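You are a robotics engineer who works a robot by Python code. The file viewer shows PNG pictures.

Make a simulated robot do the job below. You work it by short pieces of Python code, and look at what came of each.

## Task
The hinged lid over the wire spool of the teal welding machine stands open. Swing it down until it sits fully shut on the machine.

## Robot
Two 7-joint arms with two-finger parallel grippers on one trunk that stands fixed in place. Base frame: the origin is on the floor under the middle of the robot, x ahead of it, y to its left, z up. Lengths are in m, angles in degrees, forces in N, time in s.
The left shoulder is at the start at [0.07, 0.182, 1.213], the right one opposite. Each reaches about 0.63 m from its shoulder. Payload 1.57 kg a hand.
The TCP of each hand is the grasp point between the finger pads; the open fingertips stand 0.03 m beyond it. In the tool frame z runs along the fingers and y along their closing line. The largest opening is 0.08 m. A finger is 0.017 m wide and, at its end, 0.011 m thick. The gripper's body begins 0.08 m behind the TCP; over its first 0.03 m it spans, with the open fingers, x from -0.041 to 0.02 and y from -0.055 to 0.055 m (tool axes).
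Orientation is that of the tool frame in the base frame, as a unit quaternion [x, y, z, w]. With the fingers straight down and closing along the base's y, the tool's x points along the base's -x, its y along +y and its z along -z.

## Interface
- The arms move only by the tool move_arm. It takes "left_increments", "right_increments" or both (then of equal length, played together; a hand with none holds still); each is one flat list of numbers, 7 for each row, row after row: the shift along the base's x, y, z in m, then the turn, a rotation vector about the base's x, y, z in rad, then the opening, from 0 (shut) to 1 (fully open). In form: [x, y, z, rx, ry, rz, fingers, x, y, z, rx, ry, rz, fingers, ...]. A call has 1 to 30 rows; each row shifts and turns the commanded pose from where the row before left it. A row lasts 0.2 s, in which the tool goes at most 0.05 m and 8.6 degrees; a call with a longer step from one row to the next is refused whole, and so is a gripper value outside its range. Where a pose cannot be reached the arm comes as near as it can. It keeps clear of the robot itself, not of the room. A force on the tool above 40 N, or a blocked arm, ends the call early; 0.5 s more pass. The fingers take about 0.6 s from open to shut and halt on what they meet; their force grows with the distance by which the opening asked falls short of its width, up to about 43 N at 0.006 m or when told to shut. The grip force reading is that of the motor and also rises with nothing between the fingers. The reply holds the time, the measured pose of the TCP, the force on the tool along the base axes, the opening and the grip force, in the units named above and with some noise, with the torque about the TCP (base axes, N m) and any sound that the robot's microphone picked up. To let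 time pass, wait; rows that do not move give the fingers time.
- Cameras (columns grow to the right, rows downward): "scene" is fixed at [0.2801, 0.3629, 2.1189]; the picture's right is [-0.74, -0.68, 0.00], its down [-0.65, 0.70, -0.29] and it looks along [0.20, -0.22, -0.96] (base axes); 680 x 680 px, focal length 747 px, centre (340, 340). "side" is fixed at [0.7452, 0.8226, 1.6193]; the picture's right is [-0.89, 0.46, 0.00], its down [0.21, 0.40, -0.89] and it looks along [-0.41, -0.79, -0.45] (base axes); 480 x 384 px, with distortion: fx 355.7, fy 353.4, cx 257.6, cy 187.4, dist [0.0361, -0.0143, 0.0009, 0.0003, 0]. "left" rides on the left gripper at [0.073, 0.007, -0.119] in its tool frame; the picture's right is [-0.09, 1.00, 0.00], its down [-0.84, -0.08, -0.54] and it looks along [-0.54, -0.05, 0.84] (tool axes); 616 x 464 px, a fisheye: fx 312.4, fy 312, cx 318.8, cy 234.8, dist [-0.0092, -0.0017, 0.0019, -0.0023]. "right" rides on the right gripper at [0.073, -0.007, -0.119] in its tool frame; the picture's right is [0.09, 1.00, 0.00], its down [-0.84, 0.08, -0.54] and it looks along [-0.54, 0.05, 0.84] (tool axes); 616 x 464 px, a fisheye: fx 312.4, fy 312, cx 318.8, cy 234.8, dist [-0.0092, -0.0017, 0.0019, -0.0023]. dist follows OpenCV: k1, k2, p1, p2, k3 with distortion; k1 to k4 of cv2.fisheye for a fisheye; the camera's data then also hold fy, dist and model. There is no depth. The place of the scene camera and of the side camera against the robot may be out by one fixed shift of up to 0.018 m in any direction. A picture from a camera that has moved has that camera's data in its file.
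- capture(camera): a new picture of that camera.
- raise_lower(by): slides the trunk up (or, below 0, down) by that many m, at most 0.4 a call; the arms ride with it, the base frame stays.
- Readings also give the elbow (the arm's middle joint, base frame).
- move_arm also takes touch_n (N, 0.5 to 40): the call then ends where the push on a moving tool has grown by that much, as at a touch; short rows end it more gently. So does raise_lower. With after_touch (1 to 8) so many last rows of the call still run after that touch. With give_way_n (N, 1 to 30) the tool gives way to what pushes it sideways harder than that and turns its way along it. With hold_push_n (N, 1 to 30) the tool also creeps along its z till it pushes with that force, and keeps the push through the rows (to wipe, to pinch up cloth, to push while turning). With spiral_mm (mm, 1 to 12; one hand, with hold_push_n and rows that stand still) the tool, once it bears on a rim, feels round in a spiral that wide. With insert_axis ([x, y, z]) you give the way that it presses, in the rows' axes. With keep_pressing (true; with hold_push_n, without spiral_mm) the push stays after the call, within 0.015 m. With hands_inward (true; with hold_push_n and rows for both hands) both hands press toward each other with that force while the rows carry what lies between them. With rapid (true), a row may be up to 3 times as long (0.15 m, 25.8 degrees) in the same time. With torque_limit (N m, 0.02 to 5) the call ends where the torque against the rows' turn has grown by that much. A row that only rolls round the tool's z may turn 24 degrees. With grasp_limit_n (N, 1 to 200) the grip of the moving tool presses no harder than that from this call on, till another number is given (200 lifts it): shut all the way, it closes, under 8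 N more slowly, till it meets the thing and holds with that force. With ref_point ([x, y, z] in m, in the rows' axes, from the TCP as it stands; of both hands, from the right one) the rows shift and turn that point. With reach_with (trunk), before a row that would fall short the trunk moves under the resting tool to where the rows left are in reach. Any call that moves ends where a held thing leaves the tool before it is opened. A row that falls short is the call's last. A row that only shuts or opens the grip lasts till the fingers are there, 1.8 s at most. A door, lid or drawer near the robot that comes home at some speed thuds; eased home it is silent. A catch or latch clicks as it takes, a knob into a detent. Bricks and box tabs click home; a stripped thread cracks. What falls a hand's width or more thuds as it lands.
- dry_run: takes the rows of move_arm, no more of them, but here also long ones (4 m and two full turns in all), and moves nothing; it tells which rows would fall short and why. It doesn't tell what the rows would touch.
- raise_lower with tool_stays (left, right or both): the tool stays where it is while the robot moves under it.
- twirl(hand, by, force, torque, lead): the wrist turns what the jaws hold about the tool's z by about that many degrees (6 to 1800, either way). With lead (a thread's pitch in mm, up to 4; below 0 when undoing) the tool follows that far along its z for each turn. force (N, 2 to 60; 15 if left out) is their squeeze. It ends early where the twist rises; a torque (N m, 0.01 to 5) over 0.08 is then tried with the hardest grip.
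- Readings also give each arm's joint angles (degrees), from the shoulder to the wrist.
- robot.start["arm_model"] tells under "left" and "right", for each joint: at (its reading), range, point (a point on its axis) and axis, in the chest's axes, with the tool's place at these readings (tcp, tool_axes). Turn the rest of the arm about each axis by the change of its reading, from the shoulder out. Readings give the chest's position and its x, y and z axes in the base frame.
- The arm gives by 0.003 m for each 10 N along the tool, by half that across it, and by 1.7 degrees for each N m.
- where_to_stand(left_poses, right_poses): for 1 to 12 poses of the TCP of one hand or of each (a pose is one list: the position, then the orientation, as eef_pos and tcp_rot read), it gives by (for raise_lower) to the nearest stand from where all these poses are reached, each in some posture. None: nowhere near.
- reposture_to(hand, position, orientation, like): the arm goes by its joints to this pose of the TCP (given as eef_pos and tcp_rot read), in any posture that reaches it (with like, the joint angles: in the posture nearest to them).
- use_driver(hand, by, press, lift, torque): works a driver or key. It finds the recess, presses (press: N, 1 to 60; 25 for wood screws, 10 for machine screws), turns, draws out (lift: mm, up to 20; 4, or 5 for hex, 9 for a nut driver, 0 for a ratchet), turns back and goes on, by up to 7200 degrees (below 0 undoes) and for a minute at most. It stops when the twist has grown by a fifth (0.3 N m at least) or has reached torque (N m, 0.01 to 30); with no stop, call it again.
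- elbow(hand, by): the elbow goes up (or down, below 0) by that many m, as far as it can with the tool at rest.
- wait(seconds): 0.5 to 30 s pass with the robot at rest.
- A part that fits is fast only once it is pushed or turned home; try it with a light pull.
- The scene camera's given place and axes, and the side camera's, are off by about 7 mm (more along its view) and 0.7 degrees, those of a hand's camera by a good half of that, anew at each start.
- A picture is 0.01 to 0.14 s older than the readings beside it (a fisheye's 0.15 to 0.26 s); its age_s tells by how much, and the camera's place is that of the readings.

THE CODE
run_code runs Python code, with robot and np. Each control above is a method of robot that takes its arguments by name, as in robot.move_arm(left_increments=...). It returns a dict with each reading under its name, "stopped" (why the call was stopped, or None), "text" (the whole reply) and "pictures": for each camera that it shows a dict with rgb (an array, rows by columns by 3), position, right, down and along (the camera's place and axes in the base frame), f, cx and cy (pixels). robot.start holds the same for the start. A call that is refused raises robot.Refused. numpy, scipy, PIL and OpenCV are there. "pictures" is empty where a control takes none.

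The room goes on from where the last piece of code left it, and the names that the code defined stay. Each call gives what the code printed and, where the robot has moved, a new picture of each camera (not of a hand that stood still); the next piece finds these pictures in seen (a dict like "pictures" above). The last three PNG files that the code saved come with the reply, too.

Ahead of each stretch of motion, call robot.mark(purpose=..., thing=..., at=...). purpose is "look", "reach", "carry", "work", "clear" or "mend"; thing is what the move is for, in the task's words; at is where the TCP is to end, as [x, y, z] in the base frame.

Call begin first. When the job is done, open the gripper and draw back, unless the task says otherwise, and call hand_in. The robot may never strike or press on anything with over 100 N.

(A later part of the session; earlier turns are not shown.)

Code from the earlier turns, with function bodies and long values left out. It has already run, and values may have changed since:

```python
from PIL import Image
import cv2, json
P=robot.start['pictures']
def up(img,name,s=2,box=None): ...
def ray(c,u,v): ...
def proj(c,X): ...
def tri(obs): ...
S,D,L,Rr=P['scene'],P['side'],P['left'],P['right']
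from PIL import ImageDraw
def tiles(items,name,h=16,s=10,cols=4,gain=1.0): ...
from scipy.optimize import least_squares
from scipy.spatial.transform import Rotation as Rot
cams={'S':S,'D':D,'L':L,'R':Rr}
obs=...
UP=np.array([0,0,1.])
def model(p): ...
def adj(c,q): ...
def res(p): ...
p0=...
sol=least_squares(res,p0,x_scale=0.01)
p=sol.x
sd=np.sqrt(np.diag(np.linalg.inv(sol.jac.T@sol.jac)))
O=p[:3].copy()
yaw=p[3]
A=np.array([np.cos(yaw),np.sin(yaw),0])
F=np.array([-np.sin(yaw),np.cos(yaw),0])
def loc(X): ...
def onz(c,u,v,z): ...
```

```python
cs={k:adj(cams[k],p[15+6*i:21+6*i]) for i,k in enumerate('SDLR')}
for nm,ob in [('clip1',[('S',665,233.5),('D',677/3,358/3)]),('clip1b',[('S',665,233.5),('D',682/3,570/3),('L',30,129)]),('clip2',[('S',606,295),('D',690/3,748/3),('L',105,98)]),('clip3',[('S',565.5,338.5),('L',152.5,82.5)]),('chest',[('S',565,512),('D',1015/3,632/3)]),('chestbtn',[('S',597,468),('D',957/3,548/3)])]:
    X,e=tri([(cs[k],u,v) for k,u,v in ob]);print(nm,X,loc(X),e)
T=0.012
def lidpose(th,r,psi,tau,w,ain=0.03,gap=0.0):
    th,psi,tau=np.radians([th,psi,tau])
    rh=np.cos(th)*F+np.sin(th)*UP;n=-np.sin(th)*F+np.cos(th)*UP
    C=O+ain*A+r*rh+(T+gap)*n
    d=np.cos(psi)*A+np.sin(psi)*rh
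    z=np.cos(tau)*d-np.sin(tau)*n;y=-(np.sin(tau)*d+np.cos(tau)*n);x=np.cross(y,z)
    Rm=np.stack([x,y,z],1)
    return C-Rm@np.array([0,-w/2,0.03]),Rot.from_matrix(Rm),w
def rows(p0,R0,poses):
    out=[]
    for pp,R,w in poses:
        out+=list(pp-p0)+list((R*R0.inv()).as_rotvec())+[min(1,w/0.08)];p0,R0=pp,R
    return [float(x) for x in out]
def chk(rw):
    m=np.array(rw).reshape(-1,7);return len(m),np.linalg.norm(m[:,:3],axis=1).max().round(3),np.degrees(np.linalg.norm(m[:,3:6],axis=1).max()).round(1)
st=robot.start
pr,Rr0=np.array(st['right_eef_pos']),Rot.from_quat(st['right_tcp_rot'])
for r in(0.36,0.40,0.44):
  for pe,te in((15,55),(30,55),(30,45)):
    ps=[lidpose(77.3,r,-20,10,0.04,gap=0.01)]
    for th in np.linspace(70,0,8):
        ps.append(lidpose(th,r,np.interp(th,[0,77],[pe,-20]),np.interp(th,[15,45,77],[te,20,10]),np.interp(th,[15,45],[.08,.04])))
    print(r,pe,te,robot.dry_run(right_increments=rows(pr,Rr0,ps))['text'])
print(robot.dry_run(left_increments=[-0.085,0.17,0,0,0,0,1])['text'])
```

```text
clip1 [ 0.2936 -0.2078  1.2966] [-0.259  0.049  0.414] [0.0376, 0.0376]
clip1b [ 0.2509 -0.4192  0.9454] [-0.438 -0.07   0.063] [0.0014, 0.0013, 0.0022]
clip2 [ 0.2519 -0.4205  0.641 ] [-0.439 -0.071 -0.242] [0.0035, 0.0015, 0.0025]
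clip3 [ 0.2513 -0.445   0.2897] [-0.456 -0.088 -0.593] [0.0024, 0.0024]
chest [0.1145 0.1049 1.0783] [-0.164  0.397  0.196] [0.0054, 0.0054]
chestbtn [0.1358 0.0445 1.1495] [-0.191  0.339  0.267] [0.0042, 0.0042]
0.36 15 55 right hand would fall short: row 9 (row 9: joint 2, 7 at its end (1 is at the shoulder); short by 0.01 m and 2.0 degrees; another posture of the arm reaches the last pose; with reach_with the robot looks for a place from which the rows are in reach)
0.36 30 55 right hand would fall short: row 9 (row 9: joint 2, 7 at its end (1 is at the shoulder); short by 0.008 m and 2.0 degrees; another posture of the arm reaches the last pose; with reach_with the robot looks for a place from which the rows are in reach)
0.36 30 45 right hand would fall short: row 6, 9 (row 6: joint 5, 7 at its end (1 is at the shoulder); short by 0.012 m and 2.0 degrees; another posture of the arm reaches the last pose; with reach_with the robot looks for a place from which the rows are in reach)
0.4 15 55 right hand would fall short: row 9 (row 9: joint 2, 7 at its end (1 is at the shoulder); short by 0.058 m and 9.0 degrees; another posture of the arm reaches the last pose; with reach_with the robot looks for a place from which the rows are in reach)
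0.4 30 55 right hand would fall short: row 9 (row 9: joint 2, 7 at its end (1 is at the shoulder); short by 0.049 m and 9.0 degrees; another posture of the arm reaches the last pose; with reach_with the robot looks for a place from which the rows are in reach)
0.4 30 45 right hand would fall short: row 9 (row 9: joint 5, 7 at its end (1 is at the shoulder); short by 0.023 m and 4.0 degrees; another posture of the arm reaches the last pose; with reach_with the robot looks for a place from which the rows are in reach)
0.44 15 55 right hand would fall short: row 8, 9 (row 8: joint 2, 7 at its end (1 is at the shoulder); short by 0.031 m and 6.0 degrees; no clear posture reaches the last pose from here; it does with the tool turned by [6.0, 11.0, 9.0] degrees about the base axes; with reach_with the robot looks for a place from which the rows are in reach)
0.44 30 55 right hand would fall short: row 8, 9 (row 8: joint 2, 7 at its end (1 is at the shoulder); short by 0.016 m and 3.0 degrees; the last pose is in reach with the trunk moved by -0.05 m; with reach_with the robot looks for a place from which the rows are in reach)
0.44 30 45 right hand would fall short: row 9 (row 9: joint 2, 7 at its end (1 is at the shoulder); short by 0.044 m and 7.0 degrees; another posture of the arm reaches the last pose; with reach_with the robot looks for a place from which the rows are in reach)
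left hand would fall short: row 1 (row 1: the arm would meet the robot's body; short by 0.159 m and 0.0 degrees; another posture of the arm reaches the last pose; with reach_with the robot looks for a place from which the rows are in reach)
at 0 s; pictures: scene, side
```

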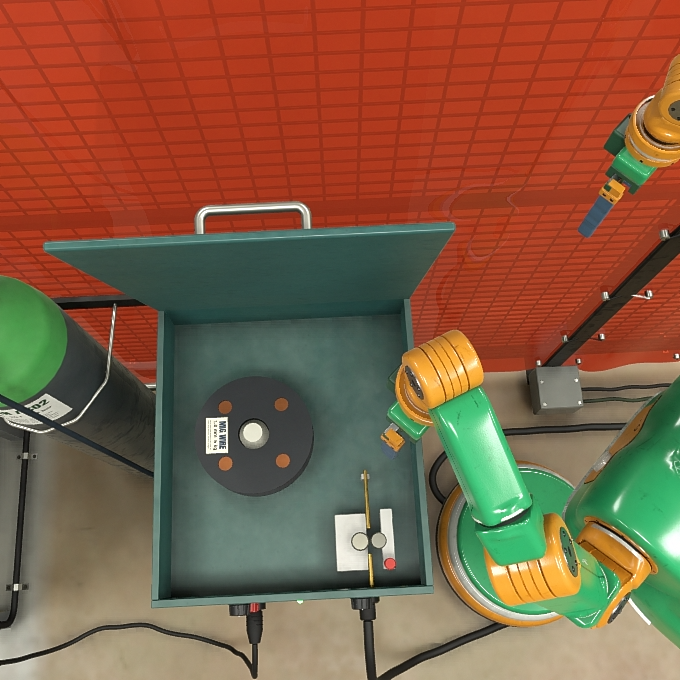

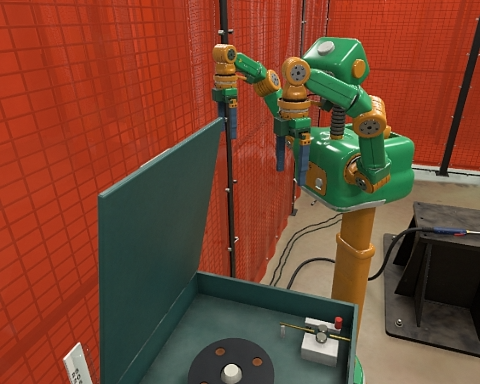

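```python
AM=st['arm_model'];CH=np.array(st['chest position'])
def fk(side,q,ch=CH):
    m=AM[side];Rm=np.eye(3);t=np.zeros(3);pts=[];axs=[]
    for i in range(7):
        pt=Rm@np.array(m['point'][i])+t;ax=Rm@np.array(m['axis'][i]);ax/=np.linalg.norm(ax)
        pts.append(pt+ch);axs.append(ax)
        Q=Rot.from_rotvec(ax*np.radians(q[i]-m['at'][i])).as_matrix()
        Rm=Q@Rm;t=Q@(t-pt)+pt
    return Rm@np.array(m['tcp'])+t+ch,Rot.from_matrix(Rm@np.array(m['tool_axes']).T),np.array(pts),np.array(axs)
def ik(side,q,pp,R,ch=CH,it=40,mid=0.0):
    q=np.array(q,float);rg=np.array(AM[side]['range'])
    for _ in range(it):
        x,Rx,pts,axs=fk(side,q,ch)
        e=np.r_[pp-x,0.2*(R*Rx.inv()).as_rotvec()]
        J=np.r_[np.cross(axs,x-pts).T,0.2*axs.T]
        Ji=J.T@np.linalg.inv(J@J.T+1e-5*np.eye(6))
        u=(q-rg.mean(1))/(np.diff(rg)[:,0]/2)
        dq=Ji@e+(np.eye(7)-Ji@J)@(-mid*u**5)
        dq*=min(1,0.2/np.abs(dq).max())
        q=np.clip(q+np.degrees(dq),rg[:,0],rg[:,1])
    x,Rx,pts,axs=fk(side,q,ch)
    return q,np.linalg.norm(pp-x),np.degrees((R*Rx.inv()).magnitude()),pts
from scipy.spatial.transform import Slerp
def lin(p0,R0,w0,p1,R1,w1,n):
    sl=Slerp([0,1],Rot.concatenate([R0,R1]))
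    return [(p0+(p1-p0)*s,sl(s),w0+(w1-w0)*s) for s in np.linspace(0,1,n+1)[1:]]
np.set_printoptions(suppress=True,linewidth=200)
r=0.38;pe,te=15,50
g=lidpose(77.3,r,-20,10,0.04,gap=0.01)
ps=lin(pr,Rr0,.08,*g,6)
for th in np.linspace(70,0,8):
    ps.append(lidpose(th,r,np.interp(th,[0,77],[pe,-20]),np.interp(th,[15,45,77],[te,20,10]),np.interp(th,[15,45],[.08,.04])))
for mid in(0,0.03):
    q=st['right_joint angles']
    for pp,R,w in ps:
        q,e1,e2,pts=ik('right',q,pp,R,mid=mid)
        print(q.round(0),round(e1,3),round(e2,1),'el',pts[3].round(2),'wr',pts[5].round(2))
    print()
for d in([-0.05,0.17,0,0,0,0,1],[-0.085,0.17,0,0,0,0.7,1],[-0.03,0.2,0,0,0,0.5,1],[-0.02,0.25,-0.03,0,0,0.,1],[-0.02,0.22,0.02,0.4,0,0.,1],[-0.06,0.2,-0.02,0,0,0.5,1]):
    print(d,robot.dry_run(left_increments=d)['text'])
```

```text
[ 161.   22. -136.   66.  -31.   99. -161.] 0.0 0.0 el [ 0.15 -0.25  1.4 ] wr [ 0.32 -0.17  1.5 ]
[ 163.   27. -133.   79.  -34.   83. -163.] 0.0 0.0 el [ 0.14 -0.26  1.4 ] wr [ 0.3  -0.17  1.48]
[ 163.   31. -131.   90.  -38.   66. -166.] 0.0 0.0 el [ 0.14 -0.28  1.4 ] wr [ 0.29 -0.16  1.45]
[ 160.   35. -129.   99.  -44.   48. -170.] 0.0 0.0 el [ 0.15 -0.29  1.38] wr [ 0.3  -0.16  1.42]
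[ 150.   40. -123.  104.  -56.   34. -172.] 0.0 0.0 el [ 0.17 -0.31  1.36] wr [ 0.31 -0.16  1.38]
[ 125.   44. -102.  104.  -78.   29. -172.] 0.0 1.1 el [ 0.21 -0.32  1.31] wr [ 0.33 -0.16  1.34]
[ 131.   40. -108.  118. -111.   25. -140.] 0.0 0.0 el [ 0.21 -0.31  1.33] wr [ 0.29 -0.12  1.32]
[ 122.   34. -101.  130. -139.   38. -123.] 0.0 0.0 el [ 0.24 -0.28  1.31] wr [ 0.25 -0.08  1.28]
[ 114.   22. -101.  136. -156.   52. -119.] 0.0 0.0 el [ 0.26 -0.24  1.3 ] wr [ 0.22 -0.05  1.24]
[ 110.   11. -107.  135. -164.   56. -123.] 0.0 0.0 el [ 0.28 -0.2   1.28] wr [ 0.2  -0.03  1.21]
[ 109.    0. -113.  129. -163.   51. -129.] 0.0 0.0 el [ 0.28 -0.16  1.28] wr [ 0.2  -0.    1.18]
[ 111.  -12. -119.  120. -157.   44. -136.] 0.0 0.0 el [ 0.27 -0.12  1.28] wr [0.19 0.03 1.15]
[ 103.  -23. -125.  109. -151.   44. -150.] 0.001 0.1 el [ 0.26 -0.08  1.24] wr [0.18 0.05 1.11]
[  80.  -23. -128.   96. -154.   52. -172.] 0.011 2.0 el [ 0.26 -0.08  1.17] wr [0.18 0.07 1.05]

[ 151.   28. -113.   66.  -47.  107. -151.] 0.0 0.0 el [ 0.18 -0.27  1.38] wr [ 0.32 -0.17  1.5 ]
[ 143.   35.  -98.   79.  -58.   98. -149.] 0.0 0.0 el [ 0.19 -0.29  1.37] wr [ 0.3  -0.17  1.48]
[ 135.   39.  -88.   90.  -67.   87. -150.] 0.0 0.0 el [ 0.2  -0.3   1.34] wr [ 0.29 -0.16  1.45]
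[ 126.   43.  -81.   99.  -76.   74. -153.] 0.0 0.0 el [ 0.21 -0.31  1.32] wr [ 0.3  -0.16  1.42]
[ 116.   44.  -77.  104.  -85.   60. -160.] 0.0 0.0 el [ 0.22 -0.32  1.29] wr [ 0.31 -0.16  1.38]
[ 106.   44.  -76.  104.  -91.   44. -171.] 0.0 0.0 el [ 0.23 -0.32  1.27] wr [ 0.33 -0.16  1.34]
[ 110.   42.  -84.  118. -110.   40. -151.] 0.0 0.0 el [ 0.23 -0.31  1.28] wr [ 0.29 -0.12  1.32]
[ 108.   34.  -87.  130. -134.   46. -136.] 0.0 0.0 el [ 0.25 -0.29  1.28] wr [ 0.25 -0.08  1.28]
[ 103.   23.  -92.  136. -152.   57. -131.] 0.0 0.0 el [ 0.27 -0.25  1.26] wr [ 0.22 -0.05  1.24]
[ 100.   13.  -99.  135. -161.   60. -135.] 0.0 0.0 el [ 0.28 -0.21  1.25] wr [ 0.2  -0.03  1.21]
[ 100.    3. -107.  129. -160.   54. -141.] 0.0 0.0 el [ 0.29 -0.17  1.25] wr [ 0.2  -0.    1.18]
[ 103.   -9. -115.  120. -153.   47. -148.] 0.0 0.0 el [ 0.28 -0.13  1.25] wr [0.19 0.03 1.15]
[  99.  -21. -123.  109. -150.   46. -155.] 0.0 0.0 el [ 0.27 -0.09  1.23] wr [0.18 0.05 1.11]
[  80.  -23. -129.   96. -154.   52. -172.] 0.012 1.8 el [ 0.26 -0.08  1.17] wr [0.18 0.07 1.05]

[-0.05, 0.17, 0, 0, 0, 0, 1] left hand would fall short: row 1 (row 1: the arm would meet the robot's body; short by 0.159 m and 0.0 degrees; another posture of the arm reaches the last pose; with reach_with the robot looks for a place from which the rows are in reach)
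[-0.085, 0.17, 0, 0, 0, 0.7, 1] left hand would fall short: row 1 (row 1: joint 3, 6 at its end (1 is at the shoulder); short by 0.124 m and 26.0 degrees; another posture of the arm reaches the last pose; with reach_with the robot looks for a place from which the rows are in reach)
[-0.03, 0.2, 0, 0, 0, 0.5, 1] left hand would fall short: row 1 (row 1: joint 3, 6 at its end (1 is at the shoulder); short by 0.152 m and 21.0 degrees; the last pose is in reach with the trunk moved by 0.05 m; with reach_with the robot looks for a place from which the rows are in reach)
[-0.02, 0.25, -0.03, 0, 0, 0.0, 1] left hand would fall short: row 1 (row 1: the arm would meet the robot's body; short by 0.211 m and 0.0 degrees; the last pose is in reach with the trunk moved by 0.05 m; with reach_with the robot looks for a place from which the rows are in reach)
[-0.02, 0.22, 0.02, 0.4, 0, 0.0, 1] left hand would fall short: row 1 (row 1: the arm would meet the robot's body; short by 0.214 m and 22.0 degrees; another posture of the arm reaches the last pose; with reach_with the robot looks for a place from which the rows are in reach)
[-0.06, 0.2, -0.02, 0, 0, 0.5, 1] left hand would fall short: row 1 (row 1: joint 3, 6 at its end (1 is at the shoulder); short by 0.127 m and 17.0 degrees; another posture of the arm reaches the last pose; with reach_with the robot looks for a place from which the rows are in reach)
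at 0 s; pictures: scene, side
```

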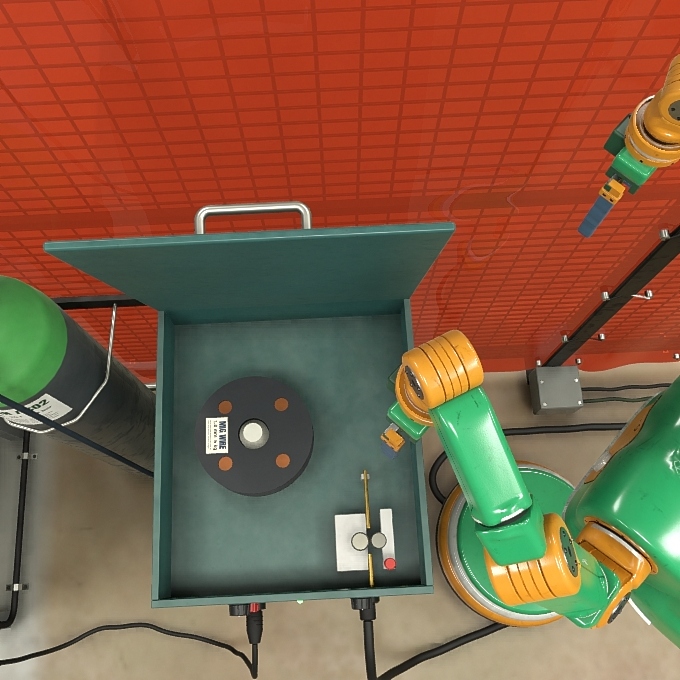

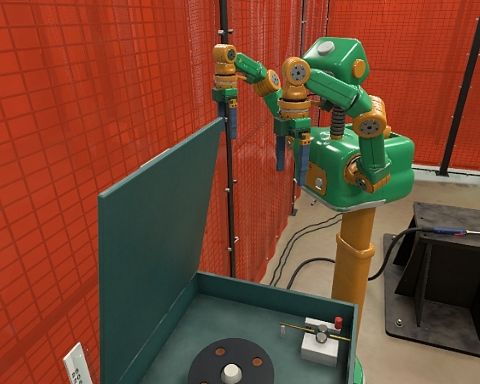

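```python
Ll=0.512;TH0=77.3
R0=Rot.from_matrix(np.stack([-A,F,-UP],1))
def hook(th,bf,ba,w,s=0.03,ain=0.06,gap=0.0,back=0.0):
    t,b,c=np.radians([th,bf,ba])
    rh=np.cos(t)*F+np.sin(t)*UP;n=-np.sin(t)*F+np.cos(t)*UP
    zp=-np.cos(b)*UP-np.sin(b)*F;y=np.cos(b)*F-np.sin(b)*UP
    z=np.cos(c)*zp+np.sin(c)*A;Rm=np.stack([np.cross(y,z),y,z],1)
    K=O+ain*A+Ll*rh+T*n
    tip=(K-s*rh if 90-th-bf>=0 else K+s*zp)-zp*0.006*abs(np.sin(c))+gap*n-back*z
    return tip-Rm@np.array([0,-w/2,0.03]),Rot.from_matrix(Rm),w
from scipy.interpolate import PchipInterpolator as PI
pl,Rl0=np.array(st['left_eef_pos']),Rot.from_quat(st['left_tcp_rot'])
for name,BF,BA in[('a',PI([0,20,45,TH0],[10,12,20,40]),PI([0,20,45,TH0],[-10,-10,3,28])),('b',PI([0,20,45,TH0],[20,22,28,40]),PI([0,20,45,TH0],[-5,-8,3,28]))]:
    pre=hook(TH0,44,28,.055,gap=.008,back=.055);g=hook(TH0,40,28,.05,gap=.006)
    ps=lin(pl,Rl0,.08,*pre,4)+[g]+[hook(th,BF(th),BA(th),.045) for th in np.linspace(70,0,11)]
    q=st['left_joint angles']
    for pp,R,w in ps:
        q,e1,e2,pts=ik('left',q,pp,R,mid=0.01)
        print(q.round(0),round(e1,3),round(e2,1),'tcp',loc(pp),'el',loc(pts[3]),'wr',loc(pts[5]))
    print(name,robot.dry_run(left_increments=rows(pl,Rl0,ps))['text'])
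```

```text
[ 156.   18. -130.   50.  -34.  109. -141.] 0.0 0.0 tcp [0.041 0.257 0.44 ] el [-0.037  0.45   0.52 ] wr [0.029 0.303 0.644]
[ 159.   18. -123.   53.  -39.   99. -122.] 0.0 0.0 tcp [0.034 0.22  0.466] el [-0.044  0.455  0.525] wr [-0.001  0.305  0.655]
[ 161.   16. -118.   57.  -46.   88. -101.] 0.0 0.0 tcp [0.027 0.183 0.493] el [-0.055  0.454  0.53 ] wr [-0.038  0.297  0.657]
[ 161.   10. -116.   58.  -56.   80.  -80.] 0.0 0.0 tcp [0.02  0.146 0.519] el [-0.074  0.44   0.534] wr [-0.078  0.275  0.653]
[ 151.    5. -114.   50.  -62.   80.  -83.] 0.0 0.0 tcp [0.046 0.114 0.487] el [-0.061  0.402  0.518] wr [-0.053  0.233  0.629]
[ 154.   22. -109.   66.  -61.   87.  -85.] 0.0 0.0 tcp [0.049 0.182 0.473] el [-0.029  0.459  0.517] wr [-0.028  0.293  0.634]
[ 155.   35. -104.   77.  -59.   95.  -87.] 0.0 0.0 tcp [0.052 0.242 0.451] el [-0.004  0.5    0.5  ] wr [-0.005  0.342  0.627]
[ 154.   47. -101.   86.  -57.  103.  -88.] 0.0 0.0 tcp [0.055 0.293 0.424] el [0.015 0.533 0.476] wr [0.017 0.382 0.611]
[152.  59. -99.  94. -56. 108. -89.] 0.0 0.0 tcp [0.057 0.339 0.392] el [0.028 0.563 0.445] wr [0.037 0.417 0.586]
[149.  71. -97. 102. -55. 113. -91.] 0.0 0.0 tcp [0.059 0.381 0.353] el [0.035 0.59  0.407] wr [0.056 0.449 0.552]
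[146.  83. -98. 108. -57. 115. -96.] 0.006 1.5 tcp [0.062 0.418 0.309] el [0.031 0.614 0.369] wr [0.076 0.476 0.511]
[ 134.   94.  -93.  113.  -61.  115. -104.] 0.01 2.7 tcp [0.064 0.449 0.261] el [0.018 0.635 0.333] wr [0.093 0.499 0.463]
[ 123.  105.  -94.  117.  -68.  113. -115.] 0.0 0.0 tcp [0.065 0.474 0.209] el [-0.007  0.656  0.31 ] wr [0.102 0.518 0.411]
[ 114.  113.  -99.  120.  -76.  103. -125.] 0.0 0.0 tcp [0.065 0.493 0.154] el [-0.034  0.673  0.301] wr [0.102 0.533 0.357]
[ 106.  116. -108.  119.  -84.   89. -132.] 0.0 0.0 tcp [0.065 0.505 0.097] el [-0.047  0.68   0.302] wr [0.102 0.542 0.3  ]
[ 100.  113. -120.  114.  -88.   72. -136.] 0.0 0.0 tcp [0.065 0.509 0.038] el [-0.039  0.676  0.307] wr [0.102 0.545 0.242]
a left hand would fall short: row 12, 13, 14, 15 (row 12: joint 1, 6 at its end (1 is at the shoulder); short by 0.044 m and 3.0 degrees; another posture of the arm reaches the last pose; with reach_with the robot looks for a place from which the rows are in reach)
[ 156.   18. -130.   50.  -34.  109. -141.] 0.0 0.0 tcp [0.041 0.257 0.44 ] el [-0.037  0.45   0.52 ] wr [0.029 0.303 0.644]
[ 159.   18. -123.   53.  -39.   99. -122.] 0.0 0.0 tcp [0.034 0.22  0.466] el [-0.044  0.455  0.525] wr [-0.001  0.305  0.655]
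[ 161.   16. -118.   57.  -46.   88. -101.] 0.0 0.0 tcp [0.027 0.183 0.493] el [-0.055  0.454  0.53 ] wr [-0.038  0.297  0.657]
[ 161.   10. -116.   58.  -56.   80.  -80.] 0.0 0.0 tcp [0.02  0.146 0.519] el [-0.074  0.44   0.534] wr [-0.078  0.275  0.653]
[ 151.    5. -114.   50.  -62.   80.  -83.] 0.0 0.0 tcp [0.046 0.114 0.487] el [-0.061  0.402  0.518] wr [-0.053  0.233  0.629]
[ 155.   25. -108.   71.  -61.   85.  -83.] 0.0 0.0 tcp [0.049 0.182 0.472] el [-0.024  0.467  0.515] wr [-0.027  0.299  0.628]
[ 155.   40. -103.   83.  -60.   91.  -84.] 0.0 0.0 tcp [0.052 0.241 0.449] el [0.004 0.514 0.492] wr [-0.003  0.354  0.617]
[154.  54. -99.  93. -58.  98. -85.] 0.0 0.0 tcp [0.055 0.295 0.421] el [0.023 0.552 0.459] wr [0.018 0.403 0.597]
[151.  67. -95. 101. -57. 104. -88.] 0.0 0.0 tcp [0.057 0.342 0.387] el [0.032 0.582 0.422] wr [0.038 0.444 0.57 ]
[147.  80. -92. 108. -56. 109. -92.] 0.0 0.0 tcp [0.059 0.384 0.348] el [0.032 0.609 0.38 ] wr [0.055 0.48  0.535]
[140.  92. -89. 113. -57. 113. -99.] 0.0 0.0 tcp [0.062 0.421 0.304] el [0.02  0.633 0.341] wr [0.072 0.51  0.494]
[ 131.  104.  -88.  116.  -61.  113. -110.] 0.0 0.0 tcp [0.063 0.453 0.256] el [-0.004  0.654  0.31 ] wr [0.086 0.536 0.447]
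[ 122.  115.  -91.  118.  -67.  108. -123.] 0.0 0.0 tcp [0.064 0.478 0.204] el [-0.036  0.673  0.292] wr [0.093 0.556 0.396]
[ 114.  123.  -98.  120.  -74.   98. -135.] 0.0 0.0 tcp [0.064 0.497 0.149] el [-0.066  0.685  0.286] wr [0.093 0.572 0.342]
[ 109.  127. -110.  118.  -82.   85. -143.] 0.0 0.0 tcp [0.064 0.509 0.091] el [-0.082  0.69   0.286] wr [0.09  0.582 0.287]
[ 107.  126. -124.  115.  -88.   68. -148.] 0.0 0.0 tcp [0.063 0.514 0.033] el [-0.083  0.691  0.285] wr [0.081 0.585 0.229]
b every row is in reach
at 0 s; pictures: scene, side
```

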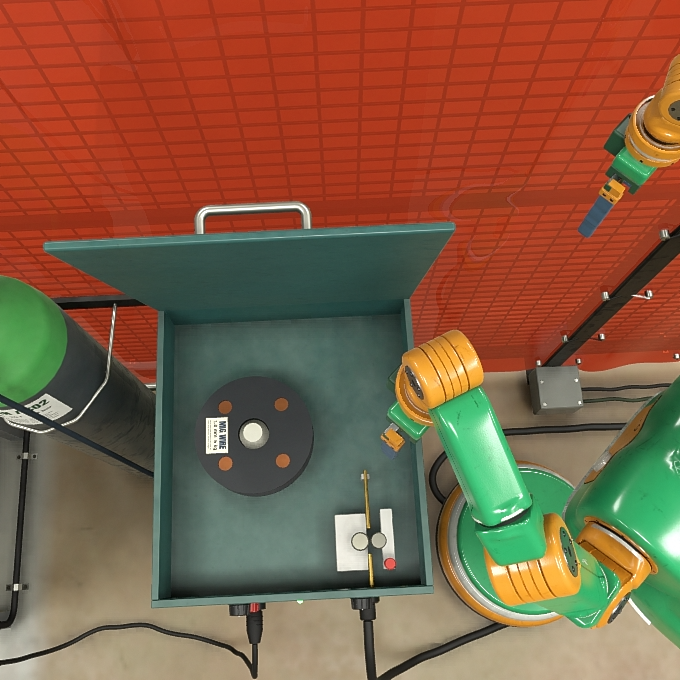

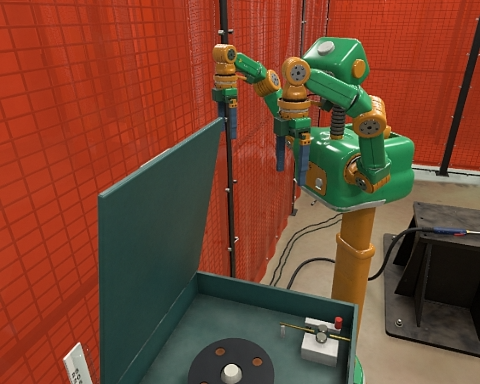

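```python
W=0.055
BF=PI([0,20,45,TH0],[22,27,33,44]);BA=PI([0,20,45,TH0],[-2,-3,7,27])
def clearance(pp,R,w,th=TH0):
    t=np.radians(th);rh=np.cos(t)*F+np.sin(t)*UP;n=-np.sin(t)*F+np.cos(t)*UP
    out=[]
    for sg in(-1,1):
        pts=np.array([[x,sg*(w/2+y),z] for x in(-.0085,.0085) for y in(0,.011) for z in np.linspace(-.08,.03,45)])
        X=(R.apply(pts)+pp-O)@np.stack([A,rh,n],1)
        d=np.maximum(np.maximum(-X,X-[.441,Ll,T]),0);out.append(np.linalg.norm(d,axis=1).min())
    return np.round(out,3)
g=hook(TH0,44,27,W,gap=.009)
zg=g[1].apply([0,0,1])
B=[pl,pl+0.09*UP-0.06*F-0.01*A,g[0]-0.085*zg+0.005*UP,g[0]]
N=17;sl=Slerp([0,1],Rot.concatenate([Rl0,g[1]]))
u=np.linspace(0,1,N+1)[1:];e=0.5*u+0.5*(3*u**2-2*u**3)
ro=PI([0,.1,.6,.85,1],[0,.11,.83,1,1])
app=[((1-s)**3*B[0]+3*s*(1-s)**2*B[1]+3*s*s*(1-s)*B[2]+s**3*B[3],sl(float(np.clip(ro(k),0,1))),np.interp(k,[0,.4],[.08,W])) for s,k in zip(e,u)]
q=st['left_joint angles']
for pp,R,w in app:
    q,e1,e2,pts=ik('left',q,pp,R,mid=0.005);print(q.round(0),round(e1,3),loc(pp),clearance(pp,R,w))
print(chk(rows(pl,Rl0,app)))
sw=[hook(th,BF(th),BA(th),W) for th in np.linspace(72,-0.5,13)]
print(robot.dry_run(left_increments=rows(pl,Rl0,app+sw))['text'])
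for pp,R,w in sw:
    q,e1,e2,pts=ik('left',q,pp,R,mid=0.005);print(q.round(0),round(e1,3))
```

```text
[ 156.   18. -136.   50.  -32.  115. -155.] 0.003 [0.047 0.288 0.422] [0.137 0.202]
[ 156.   17. -133.   47.  -34.  115. -151.] 0.002 [0.046 0.28  0.433] [0.131 0.197]
[ 155.   17. -129.   45.  -36.  115. -145.] 0.0 [0.044 0.27  0.445] [0.123 0.189]
[ 156.   17. -125.   43.  -37.  113. -139.] 0.0 [0.041 0.259 0.458] [0.109 0.175]
[ 157.   17. -122.   43.  -39.  110. -132.] 0.0 [0.039 0.247 0.471] [0.093 0.158]
[ 158.   17. -119.   44.  -41.  106. -125.] 0.0 [0.036 0.234 0.483] [0.077 0.141]
[ 158.   16. -117.   46.  -44.  102. -117.] 0.0 [0.033 0.221 0.493] [0.061 0.123]
[ 159.   16. -115.   48.  -46.   98. -110.] 0.0 [0.03  0.207 0.501] [0.046 0.107]
[ 159.   15. -113.   50.  -49.   94. -103.] 0.0 [0.028 0.193 0.508] [0.032 0.091]
[ 158.   14. -112.   52.  -52.   91.  -97.] 0.0 [0.028 0.179 0.511] [0.019 0.076]
[ 158.   13. -111.   53.  -56.   88.  -92.] 0.0 [0.028 0.166 0.512] [0.013 0.061]
[ 157.   13. -110.   56.  -59.   85.  -86.] 0.0 [0.029 0.154 0.511] [0.006 0.048]
[ 156.   13. -109.   58.  -62.   82.  -81.] 0.0 [0.031 0.143 0.508] [0.002 0.036]
[ 154.   12. -108.   59.  -65.   80.  -78.] 0.0 [0.035 0.133 0.503] [0.005 0.027]
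[ 152.   12. -107.   59.  -68.   79.  -77.] 0.0 [0.039 0.124 0.497] [0.007 0.019]
[ 150.   11. -106.   58.  -70.   79.  -77.] 0.0 [0.043 0.117 0.49 ] [0.008 0.014]
[ 148.   11. -105.   59.  -72.   78.  -76.] 0.0 [0.046 0.111 0.485] [0.008 0.01 ]
(17, np.float64(0.018), np.float64(7.1))
every row is in reach
[ 151.   27. -102.   76.  -70.   82.  -75.] 0.0
[152.  40. -99.  88. -67.  86. -76.] 0.0
[153.  52. -96.  97. -64.  92. -78.] 0.0
[152.  65. -94. 105. -61.  97. -81.] 0.0
[151.  76. -91. 111. -59. 102. -85.] 0.0
[148.  87. -89. 116. -58. 107. -90.] 0.0
[144.  99. -88. 120. -58. 110. -98.] 0.0
[ 138.  110.  -88.  121.  -61.  112. -109.] 0.0
[ 132.  120.  -91.  122.  -67.  110. -121.] 0.0
[ 126.  128.  -96.  123.  -74.  105. -132.] 0.0
[ 122.  134. -104.  123.  -82.   97. -142.] 0.0
[ 119.  137. -115.  120.  -89.   87. -148.] 0.0
[ 118.  137. -127.  116.  -95.   76. -152.] 0.0
at 0 s; pictures: scene, side
```

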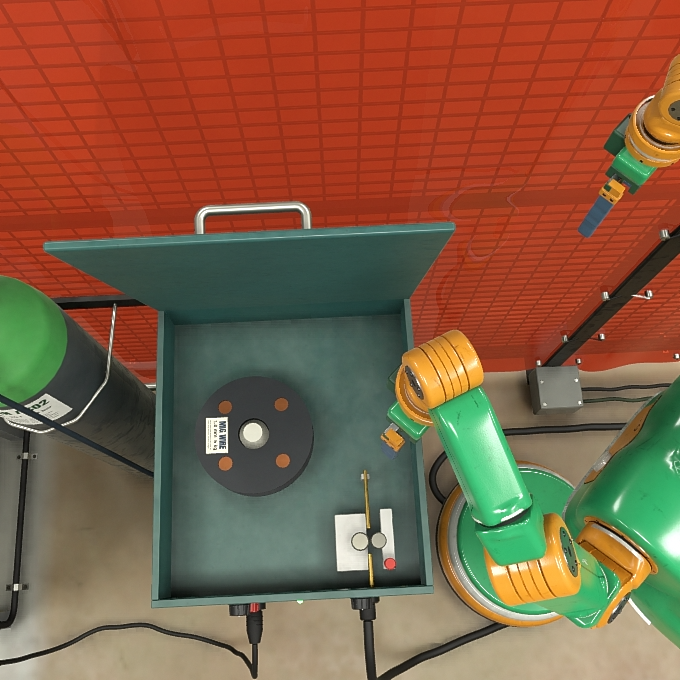

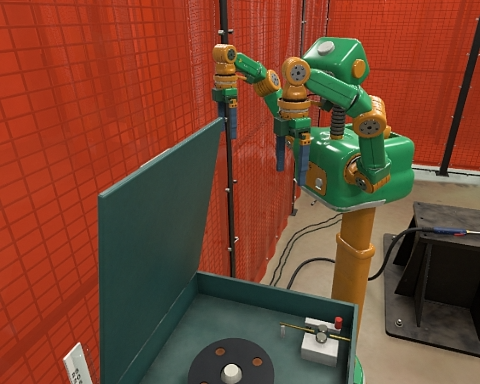

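```python
B=[pl,pl+0.065*UP-0.06*F-0.01*A,g[0]-0.085*zg+0.018*UP,g[0]]
N=16;u=np.linspace(0,1,N+1)[1:];e=0.5*u+0.5*(3*u**2-2*u**3)
ro=PI([0,.1,.6,.82,1],[0,.12,.87,1,1])
app=[((1-s)**3*B[0]+3*s*(1-s)**2*B[1]+3*s*s*(1-s)*B[2]+s**3*B[3],sl(float(np.clip(ro(k),0,1))),np.interp(k,[0.75,1],[.08,W])) for s,k in zip(e,u)]
q=st['left_joint angles']
for pp,R,w in app:
    q,e1,e2,pts=ik('left',q,pp,R,mid=0.005);print(q.round(0),round(e1,3),loc(pp),clearance(pp,R,w))
print(chk(rows(pl,Rl0,app)))
print(robot.dry_run(left_increments=rows(pl,Rl0,app+sw))['text'])
```

```text
[ 156.   19. -134.   52.  -34.  115. -153.] 0.0 [0.047 0.287 0.42 ] [0.136 0.204]
[ 156.   20. -130.   51.  -36.  113. -147.] 0.0 [0.046 0.279 0.43 ] [0.128 0.201]
[ 157.   21. -126.   52.  -37.  111. -140.] 0.0 [0.043 0.268 0.441] [0.117 0.194]
[ 158.   21. -123.   53.  -39.  108. -132.] 0.0 [0.041 0.256 0.453] [0.099 0.18 ]
[ 159.   22. -120.   54.  -41.  104. -124.] 0.0 [0.038 0.243 0.466] [0.08  0.164]
[ 160.   22. -117.   56.  -44.   99. -115.] 0.0 [0.034 0.229 0.479] [0.061 0.147]
[ 160.   21. -115.   57.  -47.   95. -107.] 0.0 [0.032 0.215 0.49 ] [0.043 0.129]
[ 160.   19. -113.   58.  -50.   92. -100.] 0.0 [0.029 0.2   0.5  ] [0.028 0.111]
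[ 160.   18. -111.   58.  -54.   89.  -94.] 0.0 [0.028 0.185 0.508] [0.019 0.093]
[ 159.   15. -110.   57.  -57.   87.  -89.] 0.0 [0.028 0.171 0.512] [0.016 0.077]
[ 157.   14. -109.   57.  -60.   85.  -85.] 0.0 [0.028 0.158 0.513] [0.015 0.061]
[ 156.   13. -108.   58.  -63.   83.  -80.] 0.0 [0.031 0.145 0.511] [0.015 0.048]
[ 154.   12. -107.   58.  -66.   81.  -78.] 0.0 [0.034 0.134 0.507] [0.016 0.035]
[ 151.   11. -106.   58.  -68.   80.  -78.] 0.0 [0.038 0.125 0.5  ] [0.015 0.025]
[ 149.   11. -105.   58.  -70.   80.  -77.] 0.0 [0.042 0.117 0.492] [0.012 0.017]
[ 147.   11. -104.   59.  -72.   79.  -76.] 0.0 [0.046 0.111 0.485] [0.008 0.01 ]
(16, np.float64(0.019), np.float64(8.0))
every row is in reach
at 0 s; pictures: scene, side
```

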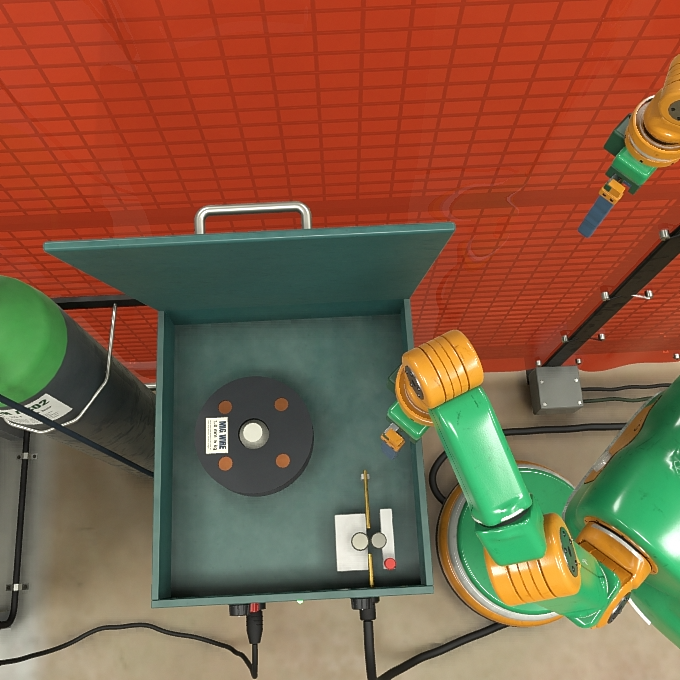

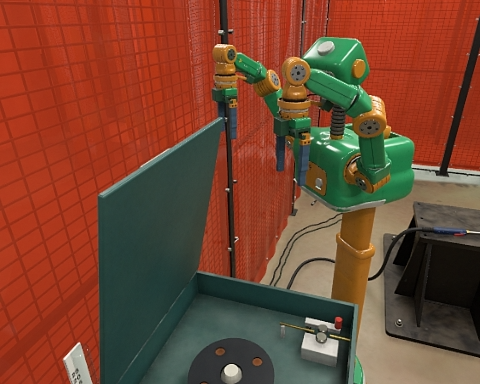

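```python
robot.mark(purpose='reach',thing='hinged lid of the welding machine',at=[float(x) for x in g[0]])
r1=robot.move_arm(left_increments=rows(pl,Rl0,app))
print(r1['text']);print(g[0],g[1].as_quat())
```

```text
time: 4.3
left_eef_pos: [0.4641, 0.0508, 1.367]
left_tcp_rot: [-0.428, 0.798, -0.254, 0.34]
left_contact_force: [-0.4, 0.0, 0.1]
left_moment: [0.03, 0.01, 0.01]
left_width: 0.0551
left_finger_force: 0.0
left_joint angles: [151.2, 11.6, -109.5, 61.1, -67.2, 75.9, -75.3]
left_elbow: [0.1826, 0.2059, 1.3942]
right_eef_pos: [0.3366, -0.1838, 1.2964]
right_tcp_rot: [0.002, 1.0, 0.001, 0.0]
right_contact_force: [-0.4, 0.9, 0.8]
right_moment: [0.0, -0.01, 0.01]
right_width: 0.08
right_finger_force: 0.0
right_joint angles: [157.6, 17.5, -139.7, 53.9, -30.5, 115.3, -159.0]
right_elbow: [0.1642, -0.2333, 1.4036]
left joints allow a turn about the tool's z of: [90.0, -260.0]
trunk travel left (down, up): [-0.85, 0.09]
chest position: [0.002, -0.0003, 1.2126]
chest axes: [[1.0, 0.0, -0.0025], [0.0, 1.0, 0.0004], [0.0025, -0.0004, 1.0]]
[0.46493558 0.05208967 1.36729723] [-0.42629752  0.79921127 -0.25349023  0.33952095]
at 4 s; pictures: scene, left, side
```

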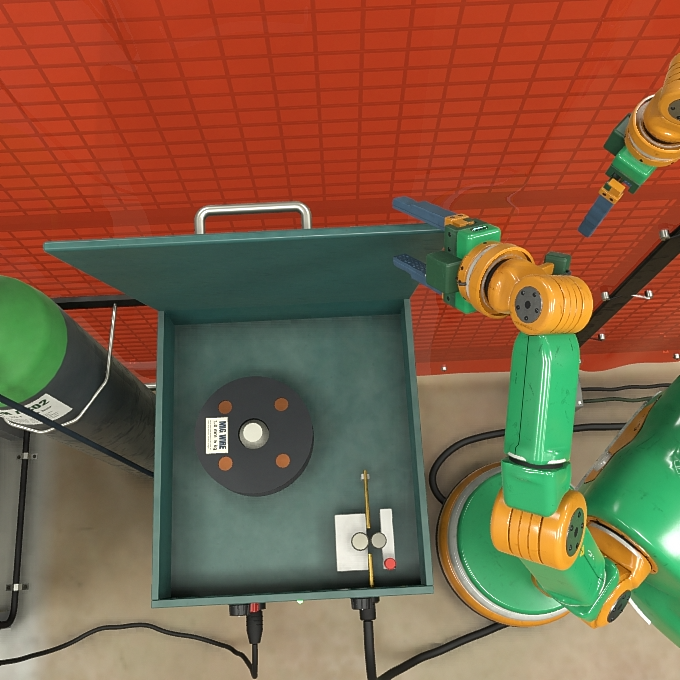

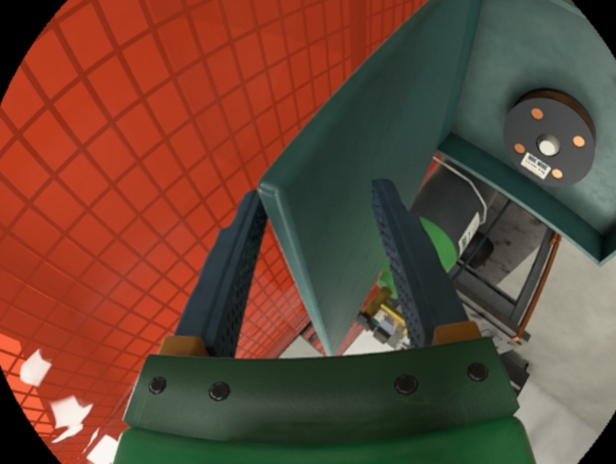

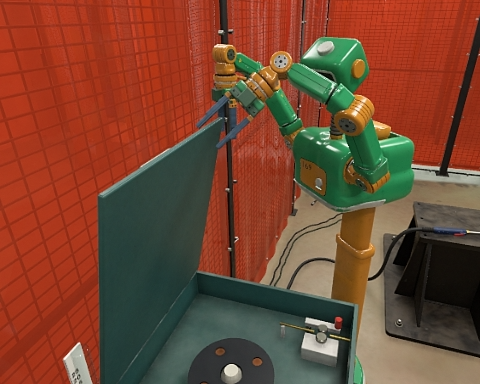

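```python
def overlay(c,th,name,s=2,box=None):
    t=np.radians(th);rh=np.cos(t)*F+np.sin(t)*UP;n=-np.sin(t)*F+np.cos(t)*UP
    im=Image.fromarray(c['rgb']);im=im.resize((im.width*s,im.height*s),Image.BICUBIC);d=ImageDraw.Draw(im)
    for k,col in((0,'yellow'),(T,'cyan')):
        cn=[O+k*n,O+k*n+Ll*rh,O+k*n+Ll*rh+.441*A,O+k*n+.441*A]
        for i in range(4):
            for x,y in proj(c,np.linspace(cn[i],cn[(i+1)%4],60))*s: d.ellipse((x-1,y-1,x+1,y+1),fill=col)
    if box: im=im.crop([b*s for b in box])
    im.save(name)
overlay(seen['left'],TH0,'a.png')
def at(th): return hook(th,float(BF(th)),float(BA(th)),W)
ths=[76.8,75.5,73.5,71,68,65,62,59,56,53,50,47.5,46]
s1=[at(t) for t in ths];print(chk(rows(g[0],g[1],s1)))
print(robot.dry_run(left_increments=rows(g[0],g[1],s1+[at(t) for t in np.linspace(43,-0.5,16)]))['text'])
```

```text
(13, np.float64(0.027), np.float64(2.3))
every row is in reach
at 4 s; pictures: scene, side, a.png
```

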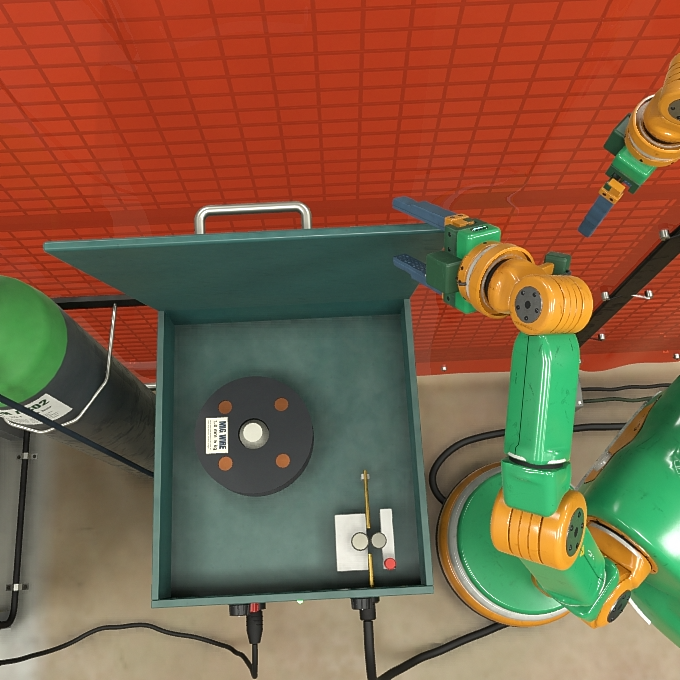

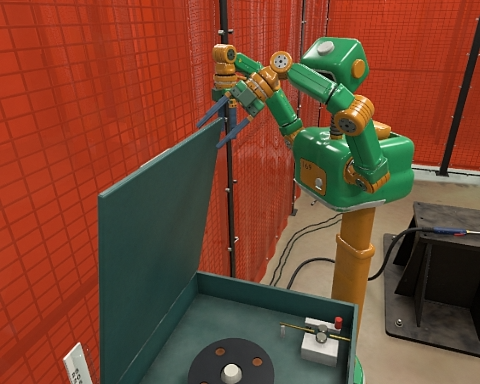

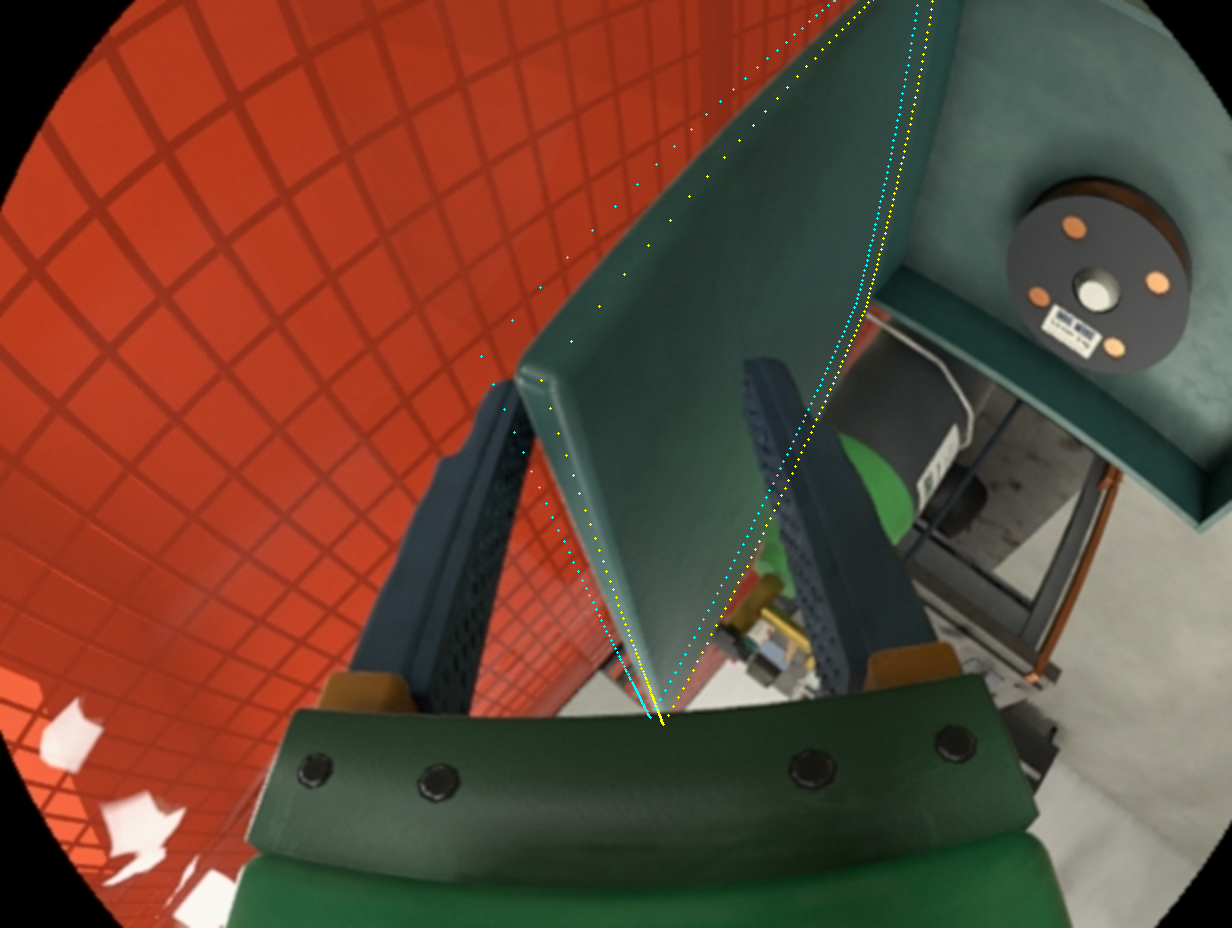

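```python
robot.mark(purpose='work',thing='hinged lid of the welding machine',at=[float(x) for x in at(0)[0]])
r2=robot.move_arm(left_increments=rows(g[0],g[1],s1))
print(r2['text']);print(s1[-1][0])
def lf(r,th):
    t=np.radians(th);f=np.array(r['left_contact_force']);return np.round([f@A,f@(np.cos(t)*F+np.sin(t)*UP),f@(-np.sin(t)*F+np.cos(t)*UP)],1)
print('force a,r,n',lf(r2,46))
```

```text
time: 7.6
left_eef_pos: [0.2874, 0.2395, 1.2459]
left_tcp_rot: [-0.384, 0.876, -0.239, 0.167]
left_contact_force: [-1.2, 1.6, -3.0]
left_moment: [0.01, 0.01, -0.03]
left_width: 0.0557
left_finger_force: 2.4
left_joint angles: [153.4, 80.1, -92.9, 114.5, -57.6, 103.7, -85.2]
left_elbow: [0.0983, 0.3953, 1.2674]
right_eef_pos: [0.3347, -0.1795, 1.2965]
right_tcp_rot: [0.002, 1.0, 0.0, 0.0]
right_contact_force: [0.6, -0.3, -1.0]
right_moment: [0.01, 0.02, -0.01]
right_width: 0.08
right_finger_force: 0.1
right_joint angles: [157.4, 17.6, -139.7, 54.0, -30.6, 115.1, -159.0]
right_elbow: [0.1642, -0.2333, 1.4036]
left joints allow a turn about the tool's z of: [80.0, -260.0]
trunk travel left (down, up): [-0.85, 0.09]
chest position: [0.0016, 0.0026, 1.2131]
chest axes: [[1.0, 0.0001, -0.0012], [-0.0001, 1.0, -0.0019], [0.0012, 0.0019, 1.0]]
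[0.29164567 0.23867201 1.24818877]
force a,r,n [ 0.3 -0.8 -3.5]
at 8 s; pictures: scene, left, side
```

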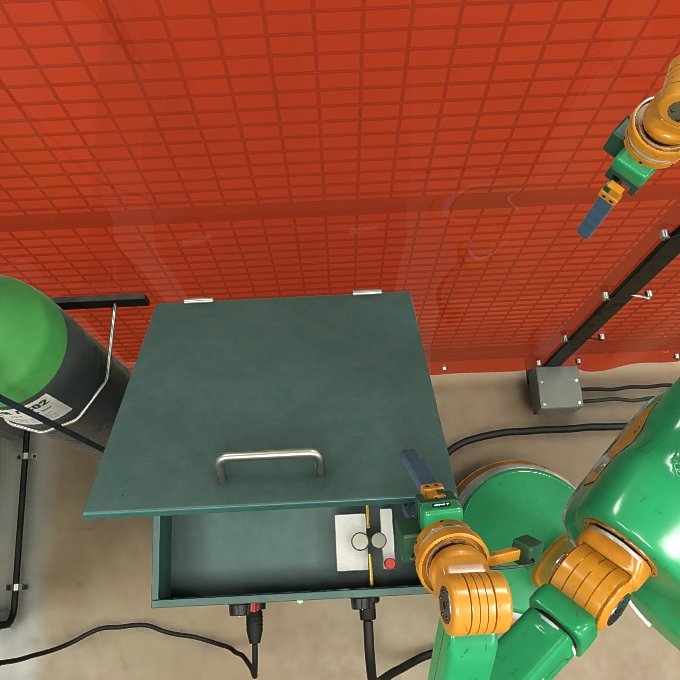

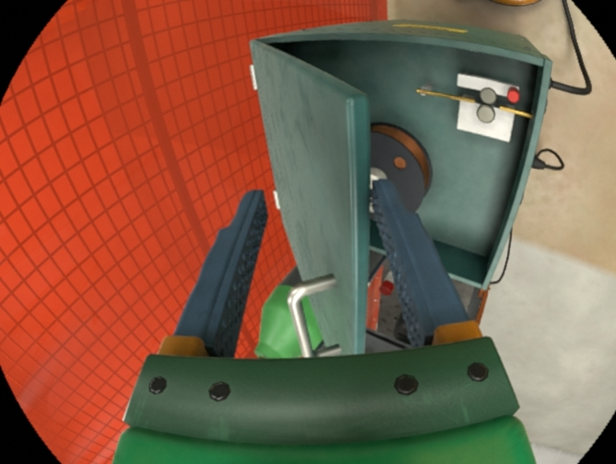

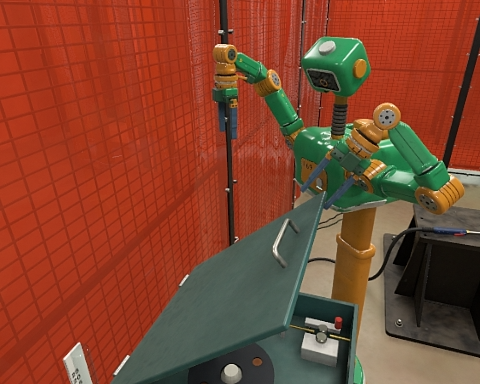

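```python
L2,S2,D2=seen['left'],seen['scene'],seen['side']
print({k:v for k,v in L2.items() if k!='rgb'})
overlay(L2,41,'a.png')
tiles([('L2 topnear',L2,357,96),('L2 hingenear',L2,254,42),('L2 frontnear',L2,549,60),('L2 frontfar',L2,488,288),('L2 red',L2,514,96),('L2 barrel1',L2,253,77),('L2 barrel2',L2,277,199),('L2 tip',L2,380,184),
('S2 topfar',S2,85,514),('S2 backfar',S2,157,305),('S2 backnear',S2,410,293),('S2 barrel1',S2,367,292),('S2 barrel2',S2,199,301),('D2 topfar',D2,286,328),('D2 topnear',D2,323,194),('D2 barrel1',D2,184,280)],'b.png',gain=1.4)
up(D2['rgb'],'c.png',6,(250,140,400,384))
```

```text
{'position': array([0.1806, 0.2234, 1.3331]), 'right': array([-0.5323,  0.6569, -0.534 ]), 'down': array([0.3313, 0.7421, 0.5826]), 'along': array([ 0.779 ,  0.1332, -0.6128]), 'f': 312.4, 'cx': 318.8, 'cy': 234.8, 'fy': 312.0, 'dist': array([-0.0092, -0.0017,  0.0019, -0.0023]), 'model': 'fisheye', 'age_s': 0.195}
at 8 s; pictures: a.png, b.png, c.png
```

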